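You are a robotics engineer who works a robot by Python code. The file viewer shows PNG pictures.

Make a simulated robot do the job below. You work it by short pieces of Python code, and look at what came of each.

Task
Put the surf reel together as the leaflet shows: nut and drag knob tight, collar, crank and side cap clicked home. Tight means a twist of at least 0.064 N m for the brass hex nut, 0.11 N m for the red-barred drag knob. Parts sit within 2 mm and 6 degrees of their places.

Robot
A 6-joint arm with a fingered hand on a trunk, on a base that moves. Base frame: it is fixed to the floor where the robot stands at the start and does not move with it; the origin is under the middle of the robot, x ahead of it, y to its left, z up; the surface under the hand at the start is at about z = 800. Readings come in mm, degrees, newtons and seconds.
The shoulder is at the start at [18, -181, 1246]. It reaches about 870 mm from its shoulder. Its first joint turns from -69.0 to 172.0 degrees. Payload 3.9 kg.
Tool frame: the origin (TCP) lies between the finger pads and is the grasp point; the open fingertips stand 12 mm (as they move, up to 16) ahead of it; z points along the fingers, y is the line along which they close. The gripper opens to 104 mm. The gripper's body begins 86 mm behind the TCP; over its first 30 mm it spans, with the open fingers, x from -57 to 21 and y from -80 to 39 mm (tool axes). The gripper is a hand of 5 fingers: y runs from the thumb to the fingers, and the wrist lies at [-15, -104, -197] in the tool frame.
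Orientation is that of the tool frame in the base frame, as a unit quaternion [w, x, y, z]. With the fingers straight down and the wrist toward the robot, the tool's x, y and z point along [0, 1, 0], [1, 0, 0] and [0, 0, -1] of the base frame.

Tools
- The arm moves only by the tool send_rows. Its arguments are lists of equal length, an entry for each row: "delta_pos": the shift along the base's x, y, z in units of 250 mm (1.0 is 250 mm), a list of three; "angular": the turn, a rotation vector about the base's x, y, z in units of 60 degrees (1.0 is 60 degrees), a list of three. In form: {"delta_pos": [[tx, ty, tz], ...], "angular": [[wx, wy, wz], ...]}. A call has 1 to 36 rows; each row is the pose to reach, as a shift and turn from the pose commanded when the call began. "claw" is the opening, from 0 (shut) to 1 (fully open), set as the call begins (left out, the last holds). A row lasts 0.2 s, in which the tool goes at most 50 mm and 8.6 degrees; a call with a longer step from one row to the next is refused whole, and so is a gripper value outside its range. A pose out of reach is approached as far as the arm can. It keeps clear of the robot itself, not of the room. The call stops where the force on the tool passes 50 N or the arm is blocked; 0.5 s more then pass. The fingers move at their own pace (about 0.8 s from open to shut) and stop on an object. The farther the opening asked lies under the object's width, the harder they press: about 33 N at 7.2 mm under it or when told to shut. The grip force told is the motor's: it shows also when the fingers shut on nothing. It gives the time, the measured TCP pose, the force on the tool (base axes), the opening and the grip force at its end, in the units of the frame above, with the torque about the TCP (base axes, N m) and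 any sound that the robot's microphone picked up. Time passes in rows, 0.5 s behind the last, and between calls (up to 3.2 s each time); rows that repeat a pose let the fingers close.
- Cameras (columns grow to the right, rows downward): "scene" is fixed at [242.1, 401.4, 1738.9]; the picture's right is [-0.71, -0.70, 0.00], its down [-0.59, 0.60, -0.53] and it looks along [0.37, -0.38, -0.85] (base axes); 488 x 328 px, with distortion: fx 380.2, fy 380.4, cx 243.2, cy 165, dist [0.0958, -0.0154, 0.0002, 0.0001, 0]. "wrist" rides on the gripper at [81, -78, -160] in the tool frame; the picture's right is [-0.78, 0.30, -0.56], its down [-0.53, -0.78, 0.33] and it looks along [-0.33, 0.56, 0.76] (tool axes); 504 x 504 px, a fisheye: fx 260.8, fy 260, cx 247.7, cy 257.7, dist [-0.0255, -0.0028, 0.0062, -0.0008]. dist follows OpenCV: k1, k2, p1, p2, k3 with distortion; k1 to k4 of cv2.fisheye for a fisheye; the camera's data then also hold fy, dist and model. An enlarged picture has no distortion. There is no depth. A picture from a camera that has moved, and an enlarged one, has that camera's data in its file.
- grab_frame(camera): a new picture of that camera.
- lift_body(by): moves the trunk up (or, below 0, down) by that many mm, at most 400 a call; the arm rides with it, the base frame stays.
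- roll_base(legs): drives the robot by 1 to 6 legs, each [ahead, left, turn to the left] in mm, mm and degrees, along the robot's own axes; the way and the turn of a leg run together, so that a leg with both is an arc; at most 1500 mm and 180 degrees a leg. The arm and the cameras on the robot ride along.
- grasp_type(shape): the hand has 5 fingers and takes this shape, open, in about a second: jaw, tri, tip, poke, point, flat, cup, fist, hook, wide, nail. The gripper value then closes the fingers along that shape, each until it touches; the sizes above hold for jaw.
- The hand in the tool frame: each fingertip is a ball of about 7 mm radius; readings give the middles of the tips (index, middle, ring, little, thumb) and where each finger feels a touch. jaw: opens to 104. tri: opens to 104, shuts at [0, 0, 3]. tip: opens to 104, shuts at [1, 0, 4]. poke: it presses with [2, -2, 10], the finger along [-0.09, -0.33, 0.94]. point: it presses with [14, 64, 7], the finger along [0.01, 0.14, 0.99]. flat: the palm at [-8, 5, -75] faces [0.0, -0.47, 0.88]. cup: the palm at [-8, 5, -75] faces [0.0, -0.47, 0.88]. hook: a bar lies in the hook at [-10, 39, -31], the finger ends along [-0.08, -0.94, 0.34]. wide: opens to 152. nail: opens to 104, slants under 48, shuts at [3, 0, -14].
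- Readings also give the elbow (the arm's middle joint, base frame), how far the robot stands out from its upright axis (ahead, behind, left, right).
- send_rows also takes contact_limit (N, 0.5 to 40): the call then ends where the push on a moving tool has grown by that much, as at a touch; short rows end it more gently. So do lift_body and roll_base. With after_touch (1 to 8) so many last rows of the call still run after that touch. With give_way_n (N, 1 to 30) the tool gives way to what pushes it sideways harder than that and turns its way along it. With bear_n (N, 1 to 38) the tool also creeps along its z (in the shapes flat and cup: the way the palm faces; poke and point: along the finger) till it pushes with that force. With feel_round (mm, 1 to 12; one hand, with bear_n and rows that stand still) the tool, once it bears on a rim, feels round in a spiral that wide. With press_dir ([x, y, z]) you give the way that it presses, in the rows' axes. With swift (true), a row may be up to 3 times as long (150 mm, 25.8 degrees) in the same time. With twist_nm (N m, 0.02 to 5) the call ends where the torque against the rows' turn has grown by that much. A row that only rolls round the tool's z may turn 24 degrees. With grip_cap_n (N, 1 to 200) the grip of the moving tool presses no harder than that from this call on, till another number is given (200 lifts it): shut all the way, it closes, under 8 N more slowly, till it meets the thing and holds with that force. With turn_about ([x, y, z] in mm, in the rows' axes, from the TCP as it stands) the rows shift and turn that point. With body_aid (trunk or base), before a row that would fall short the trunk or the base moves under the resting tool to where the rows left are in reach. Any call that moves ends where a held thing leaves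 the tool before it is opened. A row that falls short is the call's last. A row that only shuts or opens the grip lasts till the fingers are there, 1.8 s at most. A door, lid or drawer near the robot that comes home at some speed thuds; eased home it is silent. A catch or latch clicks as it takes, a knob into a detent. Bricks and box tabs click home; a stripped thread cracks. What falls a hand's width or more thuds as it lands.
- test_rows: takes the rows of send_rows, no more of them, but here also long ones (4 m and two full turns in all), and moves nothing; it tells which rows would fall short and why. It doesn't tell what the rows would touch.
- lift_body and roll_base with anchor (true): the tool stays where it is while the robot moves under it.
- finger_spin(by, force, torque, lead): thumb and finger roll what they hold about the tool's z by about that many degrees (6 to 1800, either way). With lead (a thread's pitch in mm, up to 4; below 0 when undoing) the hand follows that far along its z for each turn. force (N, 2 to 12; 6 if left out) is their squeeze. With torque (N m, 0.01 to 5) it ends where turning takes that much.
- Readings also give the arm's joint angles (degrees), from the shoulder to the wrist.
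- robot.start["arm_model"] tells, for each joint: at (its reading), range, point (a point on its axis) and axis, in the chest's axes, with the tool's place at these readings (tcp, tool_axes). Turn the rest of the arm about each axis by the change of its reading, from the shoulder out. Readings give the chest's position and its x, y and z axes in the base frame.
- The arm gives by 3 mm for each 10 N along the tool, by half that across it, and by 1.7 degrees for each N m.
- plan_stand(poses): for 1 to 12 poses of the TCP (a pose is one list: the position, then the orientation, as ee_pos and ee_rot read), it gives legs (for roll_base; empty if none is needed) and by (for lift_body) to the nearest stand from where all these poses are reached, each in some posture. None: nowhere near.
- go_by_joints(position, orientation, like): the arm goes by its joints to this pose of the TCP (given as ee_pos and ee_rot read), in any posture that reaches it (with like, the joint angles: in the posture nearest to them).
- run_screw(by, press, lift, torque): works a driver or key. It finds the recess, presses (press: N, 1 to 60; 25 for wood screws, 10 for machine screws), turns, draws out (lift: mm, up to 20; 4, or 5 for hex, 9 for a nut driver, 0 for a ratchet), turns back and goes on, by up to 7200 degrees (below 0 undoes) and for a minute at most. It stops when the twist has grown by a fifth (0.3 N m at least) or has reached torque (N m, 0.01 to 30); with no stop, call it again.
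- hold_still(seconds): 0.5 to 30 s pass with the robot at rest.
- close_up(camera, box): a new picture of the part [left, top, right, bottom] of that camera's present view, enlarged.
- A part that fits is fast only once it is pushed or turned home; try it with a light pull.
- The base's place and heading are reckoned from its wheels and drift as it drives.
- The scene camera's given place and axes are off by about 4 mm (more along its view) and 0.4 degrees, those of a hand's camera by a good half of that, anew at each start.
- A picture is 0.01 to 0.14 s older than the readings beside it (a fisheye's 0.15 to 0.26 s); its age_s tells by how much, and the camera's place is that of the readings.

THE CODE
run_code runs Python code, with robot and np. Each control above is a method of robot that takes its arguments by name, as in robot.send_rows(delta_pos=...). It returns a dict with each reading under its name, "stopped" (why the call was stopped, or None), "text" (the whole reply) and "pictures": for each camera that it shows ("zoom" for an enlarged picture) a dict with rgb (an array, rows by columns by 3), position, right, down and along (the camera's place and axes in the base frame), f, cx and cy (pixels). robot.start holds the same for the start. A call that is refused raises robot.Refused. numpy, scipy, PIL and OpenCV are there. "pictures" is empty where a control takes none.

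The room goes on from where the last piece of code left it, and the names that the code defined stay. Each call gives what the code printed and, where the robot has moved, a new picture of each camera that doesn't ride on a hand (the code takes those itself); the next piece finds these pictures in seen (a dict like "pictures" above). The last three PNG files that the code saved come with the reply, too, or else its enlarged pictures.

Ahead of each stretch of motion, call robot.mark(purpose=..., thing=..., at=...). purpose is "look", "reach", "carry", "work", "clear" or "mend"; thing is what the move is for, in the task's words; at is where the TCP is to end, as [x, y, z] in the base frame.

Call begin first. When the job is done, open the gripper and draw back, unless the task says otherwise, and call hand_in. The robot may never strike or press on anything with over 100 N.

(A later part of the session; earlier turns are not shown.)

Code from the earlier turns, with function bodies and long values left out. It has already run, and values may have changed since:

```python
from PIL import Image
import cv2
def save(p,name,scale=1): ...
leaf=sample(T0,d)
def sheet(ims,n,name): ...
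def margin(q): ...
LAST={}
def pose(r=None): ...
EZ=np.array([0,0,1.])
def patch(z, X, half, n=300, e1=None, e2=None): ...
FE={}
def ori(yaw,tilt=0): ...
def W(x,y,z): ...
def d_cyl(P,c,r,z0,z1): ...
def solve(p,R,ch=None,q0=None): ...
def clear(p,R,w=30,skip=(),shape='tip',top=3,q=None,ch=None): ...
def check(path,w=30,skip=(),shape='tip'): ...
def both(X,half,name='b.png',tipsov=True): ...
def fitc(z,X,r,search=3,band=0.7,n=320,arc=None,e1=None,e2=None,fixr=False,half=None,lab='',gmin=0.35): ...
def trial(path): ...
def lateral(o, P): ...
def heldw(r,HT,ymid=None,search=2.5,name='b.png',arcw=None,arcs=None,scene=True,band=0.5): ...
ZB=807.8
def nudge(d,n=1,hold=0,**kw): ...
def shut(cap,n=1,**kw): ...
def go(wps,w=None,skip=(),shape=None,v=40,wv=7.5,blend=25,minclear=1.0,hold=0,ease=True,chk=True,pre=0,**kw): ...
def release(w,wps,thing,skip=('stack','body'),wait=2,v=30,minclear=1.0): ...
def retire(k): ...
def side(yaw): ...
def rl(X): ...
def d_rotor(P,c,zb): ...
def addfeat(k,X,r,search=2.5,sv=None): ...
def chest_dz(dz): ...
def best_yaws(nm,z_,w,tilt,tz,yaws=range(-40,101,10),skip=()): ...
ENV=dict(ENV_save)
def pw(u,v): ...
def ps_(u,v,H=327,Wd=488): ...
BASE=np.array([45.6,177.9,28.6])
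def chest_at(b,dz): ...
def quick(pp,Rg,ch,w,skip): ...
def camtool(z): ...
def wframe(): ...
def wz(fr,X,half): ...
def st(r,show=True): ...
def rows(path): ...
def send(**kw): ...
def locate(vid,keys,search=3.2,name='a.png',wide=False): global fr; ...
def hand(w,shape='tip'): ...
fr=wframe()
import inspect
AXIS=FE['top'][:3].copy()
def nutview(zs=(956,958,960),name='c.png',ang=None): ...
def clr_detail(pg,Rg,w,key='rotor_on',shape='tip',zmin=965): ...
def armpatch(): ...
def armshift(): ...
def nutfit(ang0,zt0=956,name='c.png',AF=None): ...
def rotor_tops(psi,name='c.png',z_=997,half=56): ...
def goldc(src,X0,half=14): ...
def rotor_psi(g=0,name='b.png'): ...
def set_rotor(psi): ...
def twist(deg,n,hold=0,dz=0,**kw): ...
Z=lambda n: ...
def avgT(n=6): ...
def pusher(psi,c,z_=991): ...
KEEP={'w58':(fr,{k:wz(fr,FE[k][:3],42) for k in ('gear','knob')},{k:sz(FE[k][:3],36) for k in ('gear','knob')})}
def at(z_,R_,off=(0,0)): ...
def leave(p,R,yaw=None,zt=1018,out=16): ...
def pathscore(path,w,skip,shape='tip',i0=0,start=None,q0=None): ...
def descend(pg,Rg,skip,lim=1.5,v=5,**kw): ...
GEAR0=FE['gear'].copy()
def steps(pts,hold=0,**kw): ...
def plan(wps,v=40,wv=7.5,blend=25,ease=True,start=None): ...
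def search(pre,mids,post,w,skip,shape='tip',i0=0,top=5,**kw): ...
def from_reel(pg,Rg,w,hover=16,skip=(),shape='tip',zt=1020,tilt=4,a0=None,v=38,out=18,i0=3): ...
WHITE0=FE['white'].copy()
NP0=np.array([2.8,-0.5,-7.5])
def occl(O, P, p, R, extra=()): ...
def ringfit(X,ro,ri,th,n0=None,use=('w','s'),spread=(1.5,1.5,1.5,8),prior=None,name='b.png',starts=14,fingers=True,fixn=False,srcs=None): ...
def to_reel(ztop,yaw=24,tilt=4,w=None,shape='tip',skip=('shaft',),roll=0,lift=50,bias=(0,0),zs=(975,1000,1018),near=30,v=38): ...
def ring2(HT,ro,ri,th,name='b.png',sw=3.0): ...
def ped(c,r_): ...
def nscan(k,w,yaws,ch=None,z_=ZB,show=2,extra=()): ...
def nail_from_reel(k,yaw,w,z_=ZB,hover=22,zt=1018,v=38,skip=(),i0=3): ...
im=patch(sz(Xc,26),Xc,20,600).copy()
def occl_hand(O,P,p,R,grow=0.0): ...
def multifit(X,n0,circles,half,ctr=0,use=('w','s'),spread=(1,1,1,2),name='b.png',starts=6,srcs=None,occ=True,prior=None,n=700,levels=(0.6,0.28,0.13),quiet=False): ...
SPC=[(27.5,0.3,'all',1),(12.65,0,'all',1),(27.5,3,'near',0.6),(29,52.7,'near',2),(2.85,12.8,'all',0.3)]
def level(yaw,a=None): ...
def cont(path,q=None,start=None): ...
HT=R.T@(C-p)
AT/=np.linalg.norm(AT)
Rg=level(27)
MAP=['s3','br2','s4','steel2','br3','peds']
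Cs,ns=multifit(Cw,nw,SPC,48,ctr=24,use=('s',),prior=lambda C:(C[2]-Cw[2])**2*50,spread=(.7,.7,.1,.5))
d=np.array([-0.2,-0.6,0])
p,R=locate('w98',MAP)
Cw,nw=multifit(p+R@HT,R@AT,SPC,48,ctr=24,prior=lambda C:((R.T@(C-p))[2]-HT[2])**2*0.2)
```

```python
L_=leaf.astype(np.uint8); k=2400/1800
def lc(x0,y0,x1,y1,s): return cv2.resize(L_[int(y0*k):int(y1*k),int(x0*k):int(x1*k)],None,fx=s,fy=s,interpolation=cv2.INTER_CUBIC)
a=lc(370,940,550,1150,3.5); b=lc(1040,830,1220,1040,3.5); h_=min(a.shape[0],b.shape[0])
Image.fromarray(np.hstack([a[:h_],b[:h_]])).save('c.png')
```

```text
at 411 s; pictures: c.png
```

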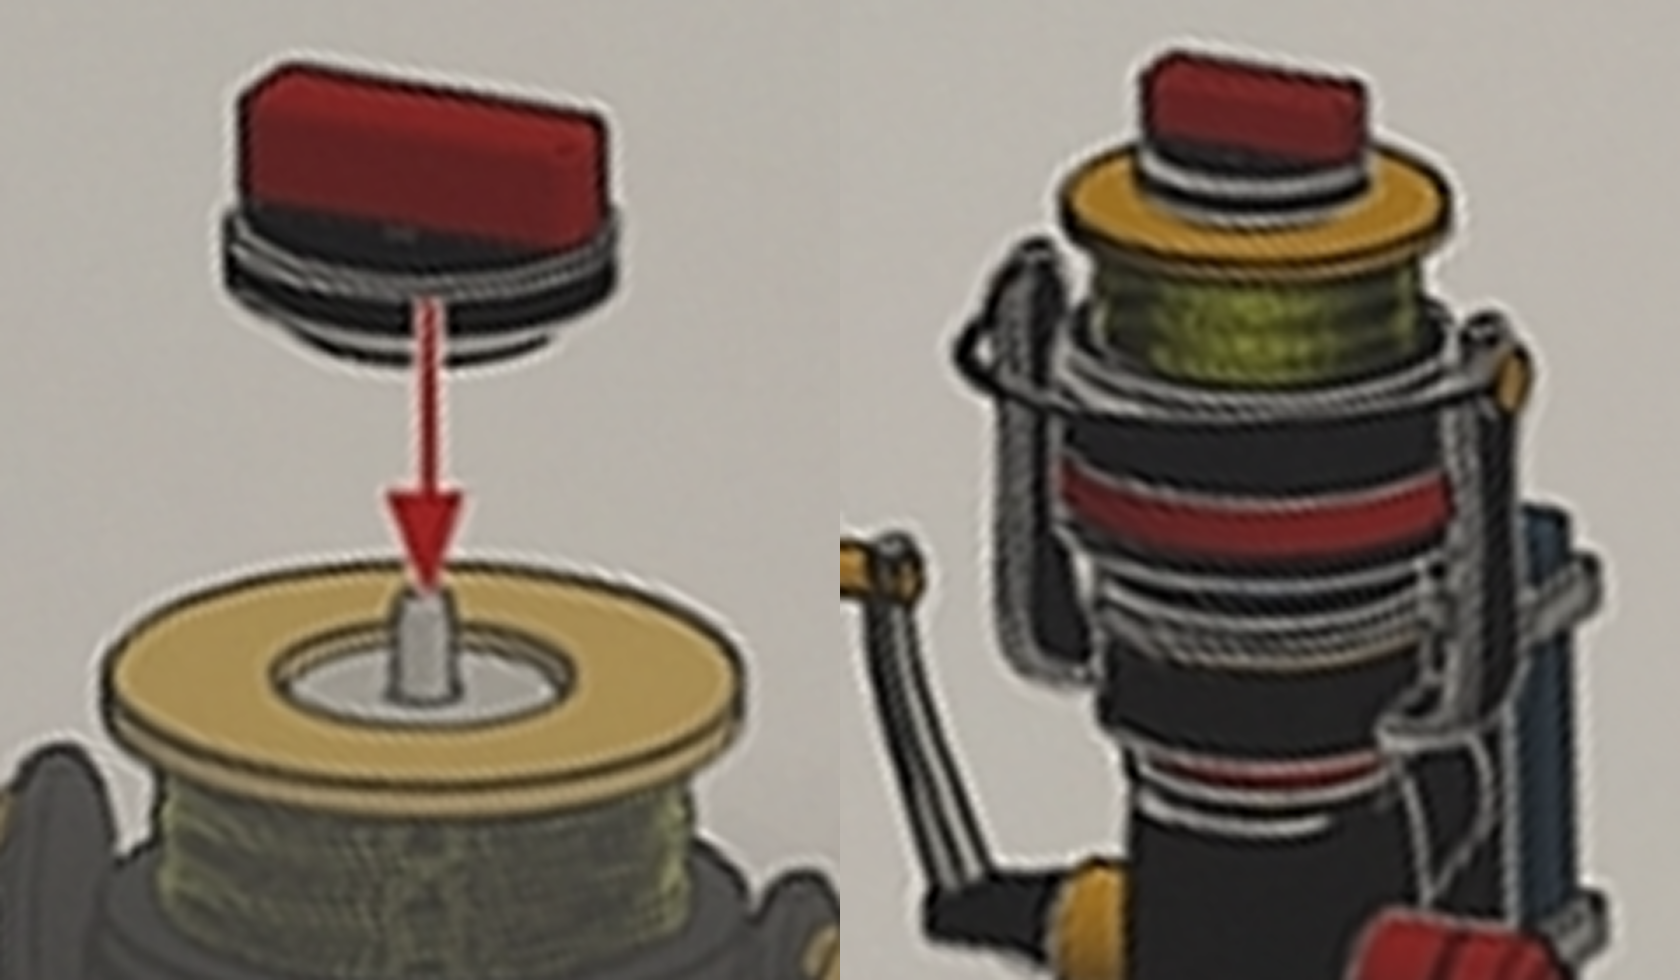

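```python
ZS=1011.1
ENV['spool_on']=lambda P:np.minimum(d_cyl(P,AXIS,27.5,1008,ZS),np.minimum(d_cyl(P,AXIS,29,958,989),d_cyl(P,AXIS,23,989,1008)))
for k in ('gear_on','bluecap_on'): retire(k)
for k in ('br1','br2','steel1','steel2','brass'): ENV[k]=(lambda k:(lambda P:d_cyl(P,FE[k],12,ZB,ZB+1.6)))(k)
def nrow(k,w,yaws,z_=ZB,ch=None):
    out=[]
    for yaw in yaws:
        Rg=ori(yaw,0); pg=np.r_[FE[k][:2],z_]-Rg@NP0; q,e=solve(pg,Rg,ch,q0=np.array([20,10,70,20,-60,0.]))
        c=clear(pg,Rg,w,('board',k),'nail',1,q,ch)[0]; out.append('%d:%s'%(yaw,'X' if e>=1 or margin(q).min()<3 else '%.0f(%s/%s)'%(c[0],c[1][:5],c[2][:4])))
    print(k,' '.join(out))
for k in ('br1','br2','br3','steel1','steel2','brass'): nrow(k,34,range(-50,111,10),z_=816 if k=='br3' else ZB)
a=lc(1270,465,1780,510,2.2); b=lc(130,810,310,855,2.2); im=np.full((a.shape[0]+b.shape[0],a.shape[1],3),200,np.uint8); im[:a.shape[0]]=a; im[a.shape[0]:,:b.shape[1]]=b; Image.fromarray(im).save('c.png')
```

```text
br1 -50:-32(rotor/fore) -40:-39(rotor/fore) -30:-48(rotor/fore) -20:-57(spool/wris) -10:-64(spool/fore) 0:-62(spool/fore) 10:-55(spool/fore) 20:-46(rotor/fore) 30:-31(spool/cam) 40:-18(spool/cam) 50:-4(rotor/cam) 60:13(rotor/cam) 70:30(br3/fing) 80:31(brass/curl) 90:28(post/palm) 100:23(post/prox) 110:X
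br2 -50:-16(rotor/cam) -40:-14(rotor/cam) -30:4(rotor/cam) -20:18(rotor/cam) -10:34(ped_g/fing) 0:33(ped_g/fing) 10:36(ped_g/fing) 20:40(ped_g/fing) 30:41(ped_w/curl) 40:42(ped_w/curl) 50:38(ped_g/curl) 60:36(ped_g/curl) 70:36(ped_g/curl) 80:39(ped_g/curl) 90:43(ped_g/curl) 100:42(s4/thum) 110:37(s4/thum)
br3 -50:13(rotor/fore) -40:4(rotor/fore) -30:-5(rotor/fore) -20:-15(rotor/fore) -10:-27(rotor/fore) 0:-36(rotor/fore) 10:-42(rotor/fore) 20:-42(spool/fore) 30:-39(spool/fore) 40:-29(spool/fore) 50:-17(spool/fore) 60:-2(spool/fore) 70:9(peds/fing) 80:8(peds/fing) 90:X 100:X 110:X
steel1 -50:X -40:X -30:-29(spool/fore) -20:-39(spool/fore) -10:-39(spool/fore) 0:-30(spool/fore) 10:-16(spool/fore) 20:2(brass/thum) 30:6(brass/thum) 40:X 50:X 60:X 70:X 80:X 90:X 100:X 110:X
steel2 -50:X -40:X -30:3(peds/thum) -20:-0(peds/thum) -10:-4(peds/thum) 0:-7(peds/thum) 10:-10(rotor/fore) 20:-17(spool/fore) 30:-24(spool/fore) 40:-18(spool/fore) 50:-8(shaft/fore) 60:-4(br3/thum) 70:X 80:X 90:X 100:X 110:X
brass -50:-39(rotor/fore) -40:-42(spool/fore) -30:-45(spool/fore) -20:-47(spool/fore) -10:-44(spool/fore) 0:-39(spool/fore) 10:-29(rotor/fore) 20:-12(rotor/fore) 30:7(rotor/fore) 40:12(steel/fing) 50:17(steel/fing) 60:19(steel/curl) 70:X 80:X 90:X 100:X 110:X
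Traceback (most recent call last):
  File "code245", line 12, in <module>
    a=lc(1270,465,1780,510,2.2); b=lc(130,810,310,855,2.2); im=np.full((a.shape[0]+b.shape[0],a.shape[1],3),200,np.uint8); im[:a.shape[0]]=a; im[a.shape[0]:,:b.shape[1]]=b; Image.fromarray(im).save('c.png')
  File "code244", line 2, in lc
    def lc(x0,y0,x1,y1,s): return cv2.resize(L_[int(y0*k):int(y1*k),int(x0*k):int(x1*k)],None,fx=s,fy=s,interpolation=cv2.INTER_CUBIC)
                                                ~~~^^^^^^
ValueError: invalid literal for int() with base 10: 'brassbrassbrassbrassbrassbrassbrassbrassbrassbrassbrassbrassbrassbrassbrassbrassbrassbrassbrassbrassbrassbrassbrassbrassbrassbrassbrassbrassbrassbrassbrassbrassbrassbrassbrassbrassbrassbrassbrassbras
at 411 s; pictures: none, as the robot has not moved
```

```python
def lc(x0,y0,x1,y1,s): 
    k=2400/1800; return cv2.resize(L_[int(y0*k):int(y1*k),int(x0*k):int(x1*k)],None,fx=s,fy=s,interpolation=cv2.INTER_CUBIC)
a=lc(1270,465,1780,510,2.2); b=lc(130,810,310,855,2.2); im=np.full((a.shape[0]+b.shape[0],a.shape[1],3),200,np.uint8); im[:a.shape[0]]=a; im[a.shape[0]:,:b.shape[1]]=b; Image.fromarray(im).save('c.png')
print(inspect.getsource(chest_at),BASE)
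def ndet(k,w,yaws,z_=ZB,ch=None,skip=()):
    for yaw in yaws:
        Rg=ori(yaw,0); pg=np.r_[FE[k][:2],z_]-Rg@NP0; q,e=solve(pg,Rg,ch,q0=np.array([20,10,70,20,-60,0.]))
        cl=[c for c in clear(pg,Rg,w,('board',k),'nail',6,q,ch) if c[1] not in skip]
        print('  ',k,yaw,round(e,1),q.round().astype(int).tolist(),round(margin(q).min()),cl[:3])
ndet('steel2',34,(-40,-35,-30,-25)); ndet('steel1',34,(20,25,30,35,40),skip=('brass',)); ndet('br3',34,(65,70,75,80,85),z_=815.5); ndet('brass',34,(45,50,55,60))
```

```text
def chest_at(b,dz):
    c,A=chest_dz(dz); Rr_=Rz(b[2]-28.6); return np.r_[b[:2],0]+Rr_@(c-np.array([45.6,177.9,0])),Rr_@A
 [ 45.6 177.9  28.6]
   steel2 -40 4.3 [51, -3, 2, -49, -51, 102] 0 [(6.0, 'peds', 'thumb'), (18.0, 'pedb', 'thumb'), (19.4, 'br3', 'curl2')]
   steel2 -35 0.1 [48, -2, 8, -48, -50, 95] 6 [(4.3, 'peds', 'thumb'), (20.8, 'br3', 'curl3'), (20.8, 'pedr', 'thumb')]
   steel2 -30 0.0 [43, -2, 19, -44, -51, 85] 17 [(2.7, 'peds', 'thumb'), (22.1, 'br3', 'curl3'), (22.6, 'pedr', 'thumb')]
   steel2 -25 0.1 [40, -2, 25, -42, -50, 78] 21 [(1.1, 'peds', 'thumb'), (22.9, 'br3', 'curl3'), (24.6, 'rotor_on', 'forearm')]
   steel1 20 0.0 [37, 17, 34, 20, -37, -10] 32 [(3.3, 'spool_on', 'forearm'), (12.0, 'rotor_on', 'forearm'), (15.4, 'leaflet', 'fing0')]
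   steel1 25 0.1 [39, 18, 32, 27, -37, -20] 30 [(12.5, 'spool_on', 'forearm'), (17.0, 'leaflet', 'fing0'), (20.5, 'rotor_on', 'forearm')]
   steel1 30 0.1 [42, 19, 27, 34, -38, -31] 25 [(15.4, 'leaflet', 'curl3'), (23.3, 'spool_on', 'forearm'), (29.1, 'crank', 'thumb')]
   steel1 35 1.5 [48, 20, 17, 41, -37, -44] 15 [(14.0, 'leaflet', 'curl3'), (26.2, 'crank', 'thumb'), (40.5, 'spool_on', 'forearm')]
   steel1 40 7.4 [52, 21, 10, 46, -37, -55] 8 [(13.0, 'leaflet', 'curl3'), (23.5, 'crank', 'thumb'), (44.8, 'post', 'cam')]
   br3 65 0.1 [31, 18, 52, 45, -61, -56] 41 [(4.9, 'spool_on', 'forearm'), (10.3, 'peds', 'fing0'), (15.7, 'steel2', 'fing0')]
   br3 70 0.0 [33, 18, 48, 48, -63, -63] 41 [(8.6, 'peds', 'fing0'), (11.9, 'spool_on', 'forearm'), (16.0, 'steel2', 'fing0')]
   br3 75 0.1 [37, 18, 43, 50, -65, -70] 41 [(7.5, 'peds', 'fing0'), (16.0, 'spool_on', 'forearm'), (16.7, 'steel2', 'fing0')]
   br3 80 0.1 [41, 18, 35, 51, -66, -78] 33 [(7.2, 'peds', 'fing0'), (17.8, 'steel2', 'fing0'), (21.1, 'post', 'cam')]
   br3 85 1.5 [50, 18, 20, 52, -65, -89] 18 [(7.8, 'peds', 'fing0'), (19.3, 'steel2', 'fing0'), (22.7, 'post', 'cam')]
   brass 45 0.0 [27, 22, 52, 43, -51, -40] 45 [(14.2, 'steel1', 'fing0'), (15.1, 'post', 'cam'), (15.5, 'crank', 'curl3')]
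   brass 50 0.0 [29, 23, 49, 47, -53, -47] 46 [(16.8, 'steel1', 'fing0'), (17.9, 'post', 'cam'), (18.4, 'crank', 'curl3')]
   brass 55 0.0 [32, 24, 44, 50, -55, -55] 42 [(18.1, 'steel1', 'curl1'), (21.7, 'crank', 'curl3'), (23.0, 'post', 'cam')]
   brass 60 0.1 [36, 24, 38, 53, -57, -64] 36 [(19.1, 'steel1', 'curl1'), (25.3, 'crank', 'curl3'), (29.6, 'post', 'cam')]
at 411 s; pictures: c.png
```

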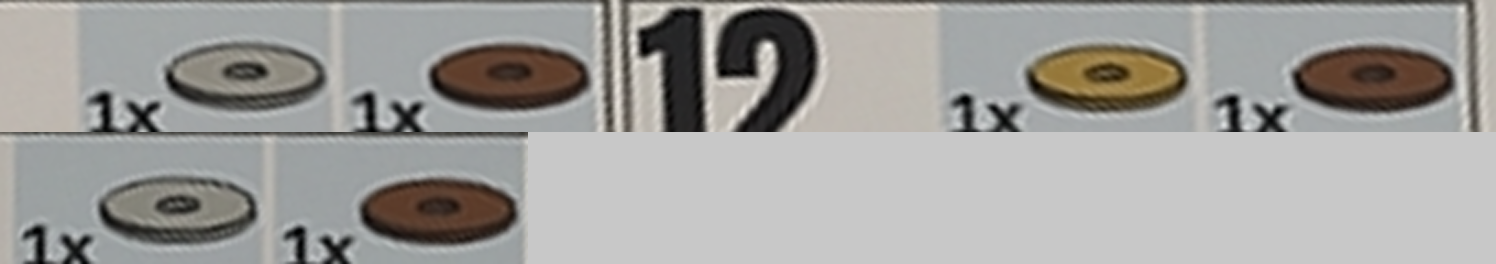

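```python
p,R=pose(); a0=p+R[:,1]*2.0+[0,0,2]
wps=[(a0,None,1),(a0+[0,0,24],None,6),(np.r_[AXIS[:2]+[6,-8],1042],ori(24,-2))]
robot.mark(purpose='clear',thing='spool',at=wps[-1][0].round().tolist())
r=go(wps,w=63,pre=2,shape='tri',skip=('spool_on',),minclear=-3,grip_cap_n=20,v=20)
r=st(robot.grasp_type(shape='nail'))
p,R=locate('w99',MAP); psi=rotor_psi(2,None)
vs=[]
for k,X_,r_ in (('pg',np.r_[GEAR0[:2],815.8],5.6),('pw',np.r_[WHITE0[:2],815.8],5.6),('pr',(643.3,273.7,815.8),8.3),('pedb',FE['pedb'][:3],5.0)):
    a=fitc(wz(fr,np.array(X_),18),np.array(X_),r_,search=2,lab=k); print(k,a['C'],round(a['r'],2),round(a['q'],2)); vs.append(a['vis'])
sheet(vs,4,'b.png'); save(fr,'w.png',2)
C,nn=multifit(np.r_[AXIS[:2],ZS],EZ,SPC,48,ctr=24,name='c.png')
```

```text
rows 7 clear [(-1.4, 'rotor_on', 'thumb', 0), (20.8, 'shaft', 'curl2', 0), (44.3, 'stack', 'thumb', 0), (67.6, 'post', 'fing1', 0)] jmargin 5.8 ikerr 0.2 dq 8
t 413.4 p [ 506.6  111.7 1042.5] z [0.014, -0.033, -0.999] yaw 24.1 F [-0.2, 1.1, 0.6] T [0.0, -0.02, 0.01] w 62.7 gf 0.1  
   > joints allow a turn about the tool's z of: [20.0, -100.0]
   > stops so far: 1
   err [ 1.53 -1.96  0.5 ] [-0.07 -0.    0.08]
t 414.3 p [ 506.2  112.5 1042.5] z [0.017, -0.037, -0.999] yaw 24.1 F [-0.4, -0.4, -0.1] T [-0.01, -0.01, -0.01] w 96.7 gf 0.1  
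   > stops so far: 1
s3(-0.1,-0.4 r2.90 q1.0) br2(-0.4,-1.4 r12.34 q0.9) s4(-0.4,-1.7 r2.46 q0.9) steel2(0.1,-0.7 r11.94 q0.7) br3(0.1,-0.8 r12.03 q0.9) peds(0.1,-0.7 r5.65 q0.9)
read [ 506.2  112.5 1042.5] cam [ 505.28  111.73 1043.25] cmd [ 505.49  113.23 1042.57] TRUE [ 506.    112.35 1042.2 ] +- [0.34 0.38 0.23] rot mrad [ 0.09 -0.14  0.36] maxres 0.06
rotor psi 2.9 rho 38.28
pg [585.27 -38.2  815.8 ] 5.21 0.11
pw [577.42 -91.96 815.8 ] 5.41 0.69
pr [643.6  273.58 815.8 ] 8.23 0.9
pedb [697.67 263.78 815.8 ] 4.92 0.71
fit [ 499.58  121.64 1010.27] OFF [ 0.51 -0.01 -9.18] axis [-0.02 -0.    1.  ] tilt [-1.3 -0. ] in hand [12.3  -2.05 31.49] axis tool [-0.03 -0.02 -1.  ] score 366.6
at 417 s; pictures: scene, b.png, w.png, c.png
```

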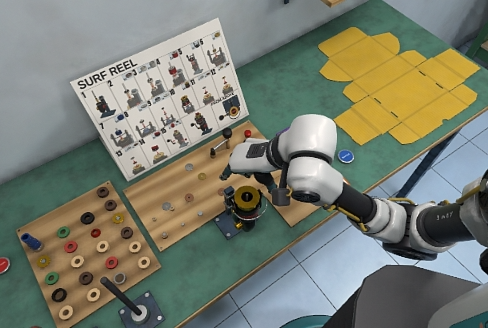

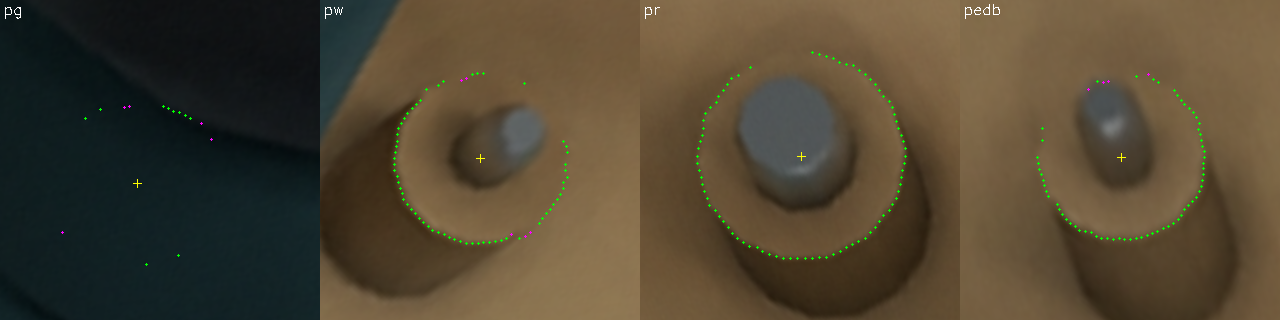

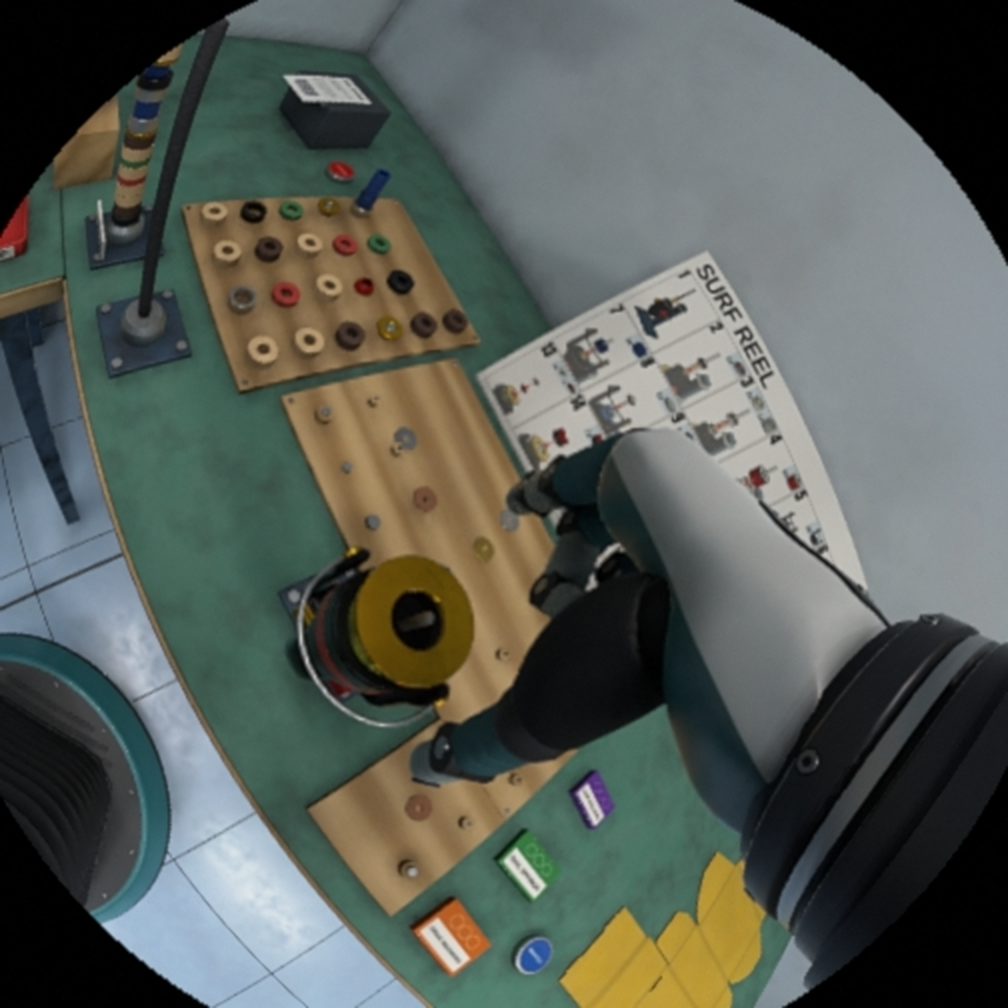

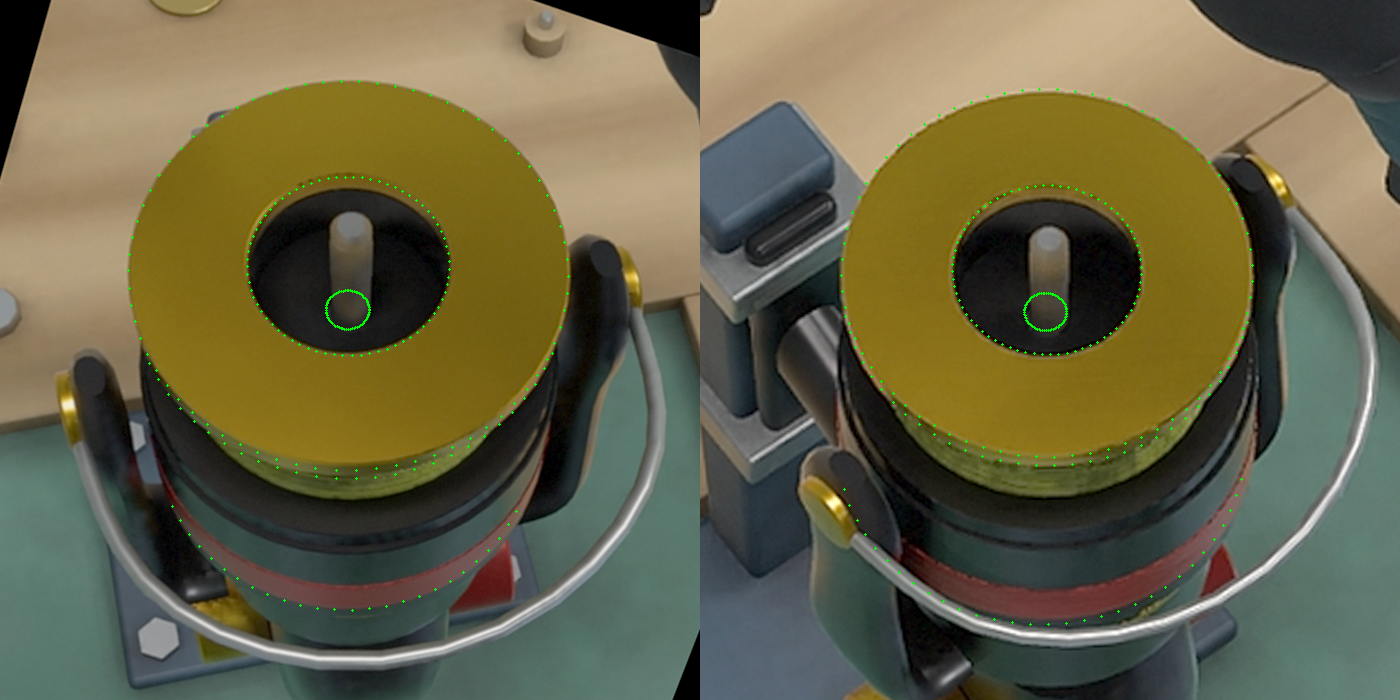

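```python
FE['pw']=np.array([577.4,-91.95,815.8,5.5]); FE['pr']=np.array([643.6,273.58,815.8,8.23]); FE['pedb']=np.array([697.67,263.8,815.8,4.92])
Xb=np.r_[FE['br2'][:2],815.8]; Image.fromarray(patch(wz(fr,Xb,100),Xb,80,800)).save('b.png')
KEEP['w99']=(fr,{k:wz(fr,X_,hf) for k,X_,hf in (('hubs',W(0,0,880),50),)},{})
for k,hf in (('br2',16),('br1',16),('br3',16),('steel1',16),('steel2',16),('brass',16)):
    pass
```

```text
at 420 s; pictures: b.png
```

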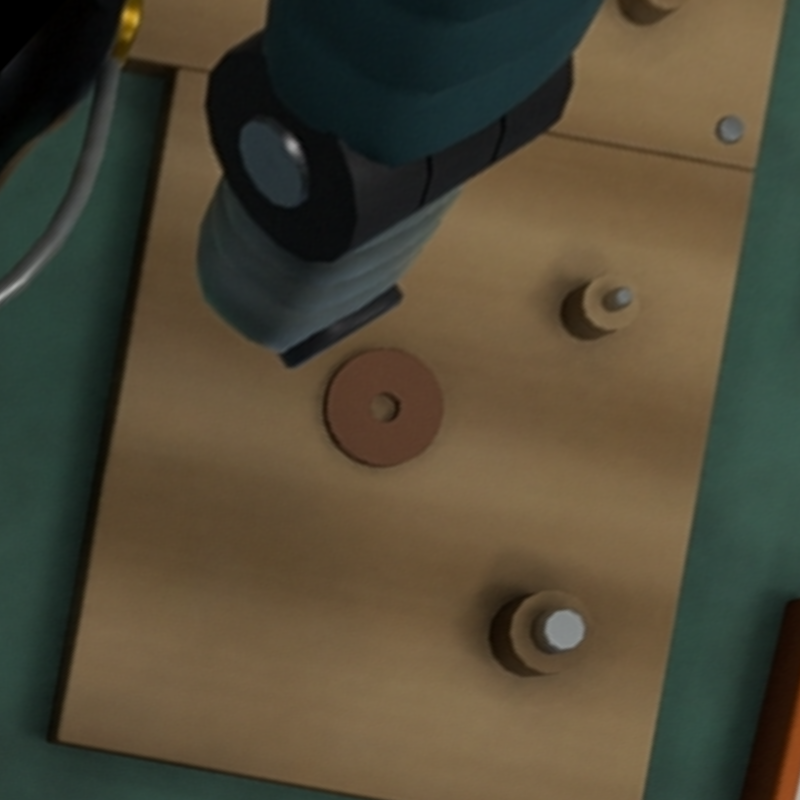

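```python
ENV['pedA']=ped((512.8,-79.9),5.6); ENV['pedB']=ped((447,-68),8); ENV['pedC']=ped((522,-25),6)
ndet('br2',34,(-25,-20,-15,60,70))
def nail_to(k,yaw,w,z_=ZB,hover=16,pre=(),v=38,skip=(),i0=1,z1s=(985,1005,1025),azs=None,up=50):
    p,R=pose(); Rg=ori(yaw,0); pg=np.r_[FE[k][:2],z_]-Rg@NP0; y0=np.degrees(np.arctan2(R[1,1],R[0,1]))
    pre=list(pre); az0=np.degrees(np.arctan2(*(pg-p)[1::-1])); mids=[]
    for az in azs or ((az0,az0+25,az0+50) if az0<-45 else (az0,)):
     u=np.array([np.cos(np.radians(az)),np.sin(np.radians(az))])
     for d1 in (70,100,130):
      for z1 in z1s:
        for yw in (y0-12,y0,(y0+yaw)/2,yaw):
            mids.append([(np.r_[p[:2]+u*d1,z1],ori(yw,0),35)])
    post=[(pg+[0,0,hover+up],Rg,35),(pg+[0,0,hover],Rg)]
    m=search(pre,mids,post,w,(k,'board')+tuple(skip),'nail',i0=i0,top=2,v=v)
    return pre+m+post,pg,Rg
wps,pg,Rg=nail_to('br2',-16,34,hover=22)
path=plan(wps,v=38); check(path[:5],98,('br2',),'tip'); check(path,34,('br2',),'nail'); print(robot.test_rows(**rows(path))['text'][:120])
```

```text
br2 -25 0.1 [-24, 20, 103, -17, -62, 71] 41 [(10.1, 'pedA', 'curl2'), (10.4, 'rotor_on', 'cam'), (11.2, 'pedC', 'fing0')]
   br2 -20 0.0 [-25, 21, 103, -15, -58, 67] 41 [(9.1, 'pedA', 'curl2'), (9.1, 'pedC', 'fing0'), (18.2, 'rotor_on', 'cam')]
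   br2 -15 0.0 [-26, 23, 104, -12, -55, 64] 40 [(7.0, 'pedC', 'fing0'), (8.8, 'pedA', 'curl2'), (22.6, 'pedB', 'thumb')]
   br2 60 0.0 [-28, 50, 101, 70, -36, -37] 38 [(4.0, 'pedC', 'curl1'), (10.7, 'pedB', 'thumb'), (21.1, 'pedA', 'curl2')]
   br2 70 0.0 [-25, 51, 98, 80, -43, -53] 41 [(5.7, 'pedC', 'curl1'), (16.4, 'pedA', 'thumb'), (18.7, 'pedB', 'thumb')]
157 {'n': 11, 'dq': 8, 'tot': 97, 'err': np.float64(0.2), 'mm': np.float64(6.0), 'cl': (13.7, 'spool_on', 'thumb', 2)} [([556.0, 63.0, 985.0], 12)]
157 {'n': 12, 'dq': 8, 'tot': 93, 'err': np.float64(0.2), 'mm': np.float64(5.9), 'cl': (12.8, 'spool_on', 'thumb', 2)} [([556.0, 63.0, 985.0], 4)]
rows 5 clear [(13.9, 'rotor_on', 'thumb', 2), (19.1, 'spool_on', 'thumb', 1), (42.3, 'shaft', 'thumb', 1), (46.9, 'post', 'fing0', 3)] jmargin 6.0 ikerr 0.2 dq 8
rows 11 clear [(13.7, 'spool_on', 'thumb', 2), (17.1, 'pedC', 'fing0', 10), (20.4, 'rotor_on', 'thumb', 2), (21.2, 'board', 'fing0', 10)] jmargin 6.0 ikerr 0.2 dq 8
every row is in reach
fingertips at the last pose, as now bent (base frame): [[547.0, -56.0, 820.0], [486.0, -48.0, 870.
at 422 s; pictures: scene
```

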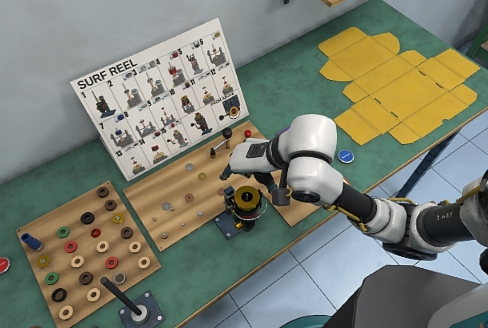

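```python
robot.mark(purpose='reach',thing='brown washer',at=pg.round().tolist())
r=go(wps,w=34,hold=4,shape='nail',skip=('br2',),v=38)
p,R=locate('w100',['br2','s4','pw']); print('off',p-pg,LAST['fingertips']); both(FE['br2'][:3],45)
```

```text
rows 15 clear [(13.7, 'spool_on', 'thumb', 2), (17.1, 'pedC', 'fing0', 10), (20.4, 'rotor_on', 'thumb', 2), (21.2, 'board', 'fing0', 10)] jmargin 6.0 ikerr 0.2 dq 8
t 425.1 p [490.1 -39.4 823.9] z [-0.001, 0.004, -1.0] yaw -15.7 F [0.4, 1.0, -1.0] T [-0.01, 0.01, 0.01] w 35.3 gf 0.2  
   > mean force: [0.04, 0.02, 0.24]
   > joints allow a turn about the tool's z of: [90.0, -170.0]
   > stops so far: 1
   err [-3.43  1.37  1.6 ] [0.25 0.05 0.31]
br2(-1.6,0.4 r12.10 q0.8) s4(-3.2,3.3 r3.21 q0.1 REJ) pw(-3.2,0.6 r5.08 q0.3 REJ)
read [490.1 -39.4 823.9] cam [489.7  -38.64 823.71] cmd [493.02 -39.9  822.66] TRUE [491.18 -38.87 824.06] +- [0.25 0.39 0.68] rot mrad [ 0.01 -0.07 -0.  ] maxres 0.04
off [-2.35  1.91 23.76] [[2.0, 25.1, -13.4], [-8.4, -2.8, -47.2], [-25.0, -6.5, -54.7], [-35.2, -7.8, -61.9], [2.4, -25.4, -15.2]]
at 425 s; pictures: scene, a.png, b.png
```

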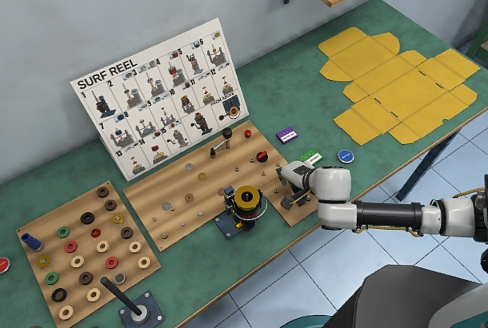

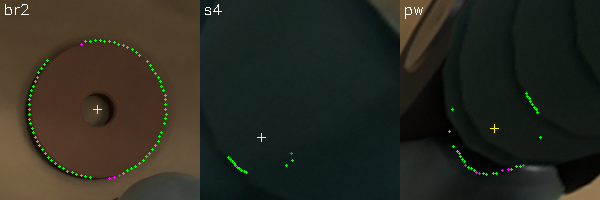

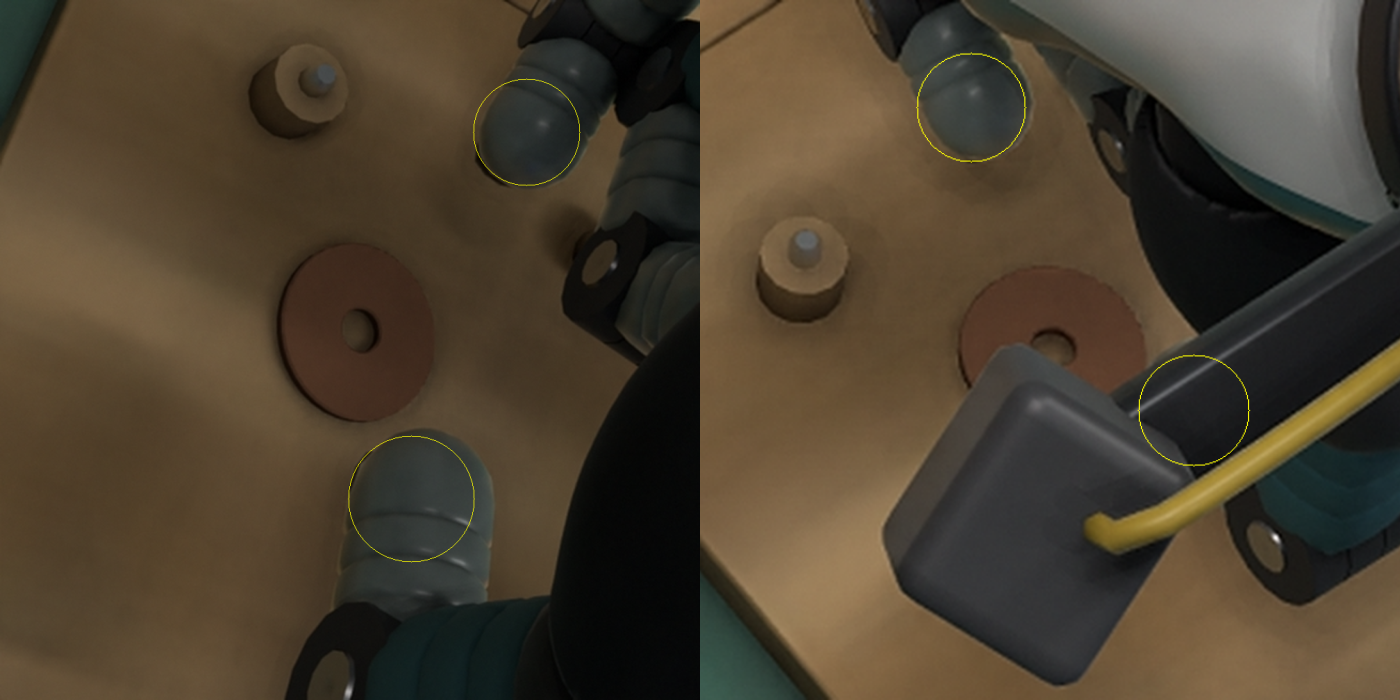

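```python
def nail_down(k,pg,Rg,keys,vid,w=31,gap=3.5,gain=0.8):
    p,R=pose(); t=pg[:2]+(1-gain)*(p-pg)[:2]
    r=go([(np.r_[t,p[2]-6],Rg,4),(np.r_[t,pg[2]+gap],Rg)],w=w,v=6,ease=False,skip=('board',k),hold=3,shape='nail',contact_limit=2.5,minclear=0)
    p,R=locate(vid,keys); H=R.T@(FE[k][:3]-p); print('off',p-pg,'in hand',H,LAST['fingertips'][0],LAST['fingertips'][4]); return H
def nail_grab(H,want=(2.9,-0.5),press=3,cap=5,gain=0.7):
    p,R=pose(); e=np.array([H[0]-want[0],H[1]-want[1],0]); d=R@e*gain if np.abs(e).max()>0.8 else np.zeros(3); d[2]=0
    r=steps([d*0.6,d,d,d],bear_n=press,press_dir=[0,0,-1])
    r=shut(cap,n=5,bear_n=press,press_dir=[0,0,-1]); return r
H=nail_down('br2',pg,Rg,['br2'],'w101'); both(FE['br2'][:3],34)
```

```text
rows 7 clear [(7.3, 'pedC', 'fing0', 3), (12.3, 'pedA', 'curl2', 3), (20.9, 'rotor_on', 'cam', 0), (24.1, 'pedB', 'thumb', 3)] jmargin 35.8 ikerr 0.1 dq 2
t 426.7 p [493.3 -41.6 802.2] z [-0.001, -0.006, -1.0] yaw -16.3 F [-0.2, -0.5, -1.0] T [0.02, 0.0, 0.03] w 30.5 gf 0.1  
   > mean force: [0.04, 0.08, -0.15]
   > joints allow a turn about the tool's z of: [100.0, -180.0]
   > stops so far: 1
   err [ 0.24 -1.21 -1.6 ] [-0.32  0.05 -0.26]
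br2(0.5,-1.9 r12.04 q0.9)
read [493.3 -41.6 802.2] cam [493.92 -41.91 803.33] cmd [494.9  -41.43 802.4 ] TRUE [493.81 -40.78 802.19] +- [0.26 0.46 0.7 ] rot mrad [-0.03  0.01 -0.  ] maxres 0.03
off [ 0.28 -0.01  1.89] in hand [ 2.67 -0.77 -6.99] [2.5, 22.0, -14.2] [1.5, -22.7, -14.9]
at 427 s; pictures: scene, a.png, b.png
```

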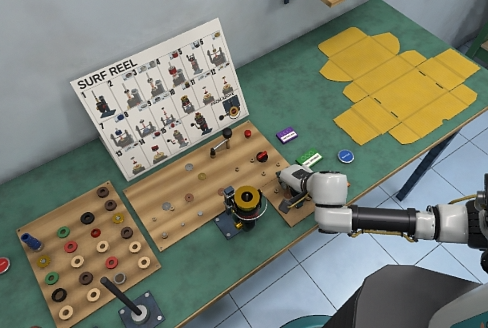

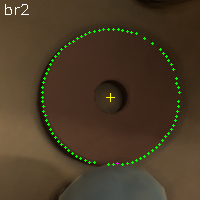

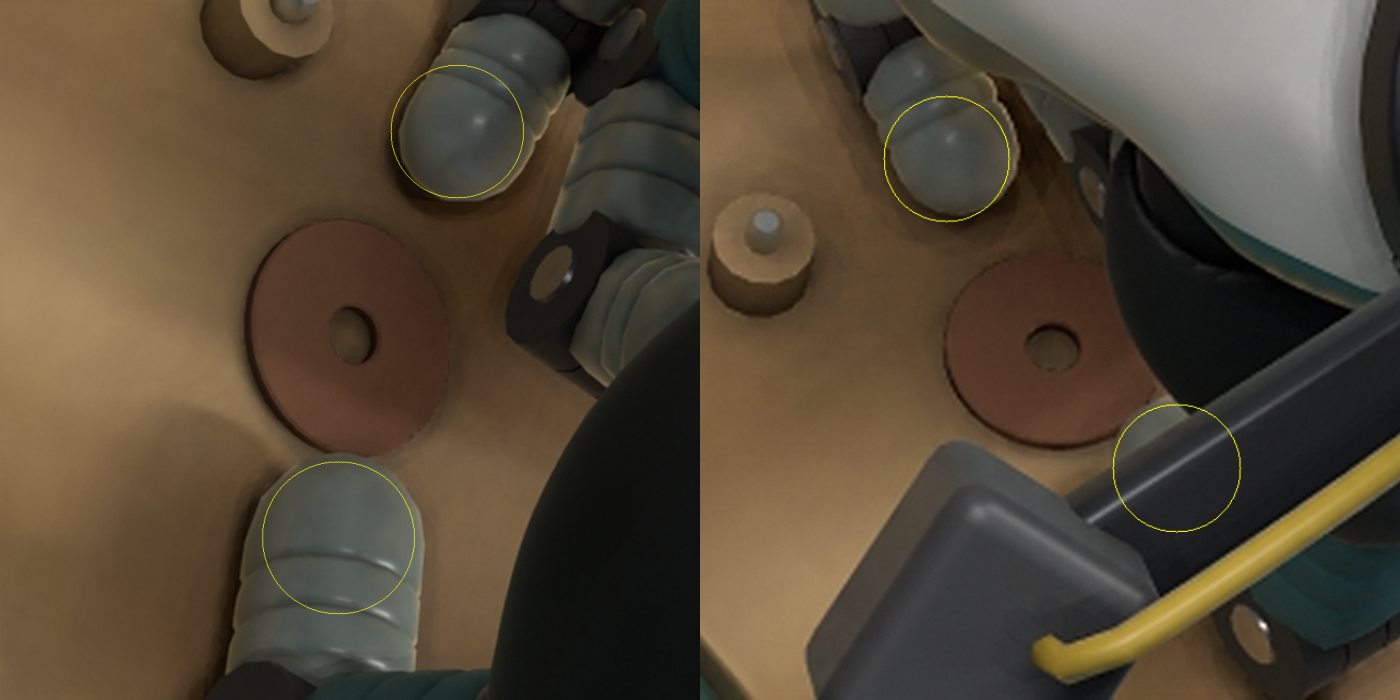

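```python
r=nail_grab(H)
def nail_lift(k,thing,keys,vid,ro=12.0,ri=2.8,th=1.6):
    global HT,ATn
    robot.mark(purpose='carry',thing=thing,at=np.r_[AXIS[:2],1008].round().tolist())
    r=steps([[0,0,4],[0,0,12],[0,0,20]],hold=2); retire(k); globals()['OLD_'+k]=FE.pop(k)
    p,R=locate(vid,keys); ft=LAST['fingertips']; print(ft[0],ft[4])
    H0=np.array([3.2,(ft[0][1]+ft[4][1])/2+0.4,-8.5])
    C,nn=ringfit(p+R@H0,ro,ri,th,use=('w',),prior=lambda C:((R.T@(C-p))[2]+8.4)**2*1.0,starts=8); HT=R.T@(C-p); ATn=R.T@nn
    return r
r=nail_lift('br2','brown washer',[],'w102')
```

```text
t 427.7 p [493.8 -42.5 800.7] z [0.002, -0.006, -1.0] yaw -16.3 F [-1.6, -0.3, 4.2] T [-0.03, -0.05, 0.02] w 30.6 gf 0.1  
   > mean force: [-0.42, -0.21, 1.72]
   > touch: [[5.5, 17.7, -7.2], -, -, -, [1.4, -24.2, -7.7]]
   > joints allow a turn about the tool's z of: [100.0, -180.0]
   > stops so far: 1
t 429.2 p [493.7 -42.4 801. ] z [0.003, -0.008, -1.0] yaw -16.3 F [0.7, -0.8, 3.6] T [0.01, -0.03, 0.0] w 17.2 gf 5.0  
   > mean force: [0.4, -0.59, 3.3]
   > touch: [[3.9, 12.3, -8.2], -, -, -, [3.2, -11.5, -8.0]]
   > joints allow a turn about the tool's z of: [100.0, -180.0]
   > stops so far: 1
tips [3.0, 14.8, -14.1] [2.3, -16.7, -14.8]
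t 430.4 p [493.4 -40.7 821.2] z [-0.001, -0.006, -1.0] yaw -16.3 F [-0.1, 0.3, 0.4] T [0.03, 0.0, -0.05] w 16.1 gf 5.0  
   > mean force: [-0.28, -0.18, 0.16]
   > touch: [[3.4, 10.6, -7.7], -, -, -, [3.5, -12.1, -8.0]]
   > joints allow a turn about the tool's z of: [90.0, -170.0]
   > stops so far: 1
read [493.4 -40.7 821.2] cam [492.29 -38.61 821.26] cmd [493.7 -42.4 821. ] TRUE [492.85 -39.66 821.23] +- [0.81 0.91 0.78] rot mrad [0. 0. 0.] maxres None
[2.9, 14.9, -13.2] [2.3, -16.7, -14.8]
ring [493.71 -33.31 829.57] OFF [  -5.35 -154.97 -189.89] tilt base [ 0.4 -0.8] in hand [ 6.28 -0.93 -8.38] tilt tool [-1.   0.7] score 70.5
at 430 s; pictures: scene, b.png
```

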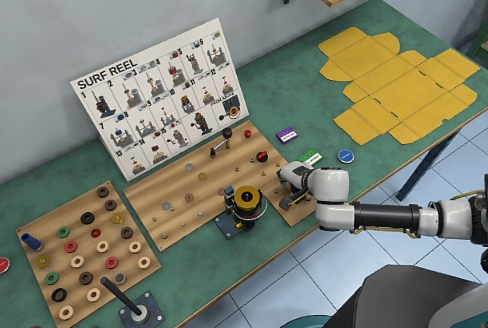

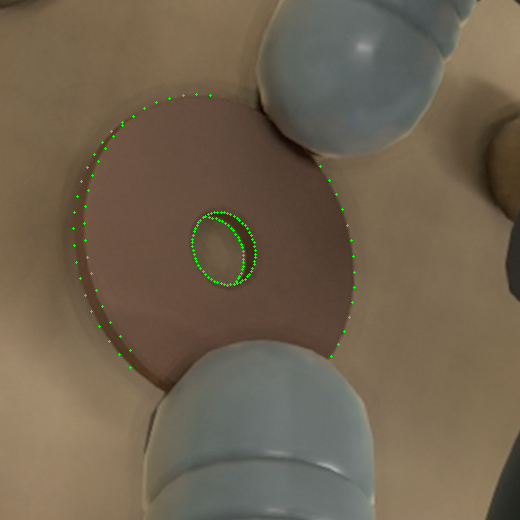

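```python
r=st(robot.hold_still(seconds=1.0))
p,R=locate('w103',[]); C,nn=ringfit(p+R@HT,12.0,2.8,1.6,use=('w',),prior=lambda C:((R.T@(C-p))[2]+8.4)**2*1.0,starts=6)
both(C,22,'c.png',tipsov=False)
```

```text
t 431.4 p [493.6 -40.7 821.3] z [-0.001, -0.006, -1.0] yaw -16.3 F [-0.6, -0.5, 0.0] T [0.02, 0.01, -0.04] w 16.1 gf 4.7  
   > mean force: [0.05, 0.23, 0.05]
   > touch: [[3.3, 10.7, -8.3], -, -, -, [3.8, -12.0, -8.5]]
   > stops so far: 1
read [493.6 -40.7 821.3] cam [492.53 -38.62 821.28] cmd [493.7 -42.4 821. ] TRUE [493.06 -39.66 821.29] +- [0.81 0.91 0.78] rot mrad [0. 0. 0.] maxres None
ring [493.94 -33.33 829.6 ] OFF [  -5.13 -154.99 -189.85] tilt base [ 0.5 -0.8] in hand [ 6.26 -0.92 -8.35] tilt tool [-1.   0.8] score 72.9
at 431 s; pictures: scene, b.png, c.png
```

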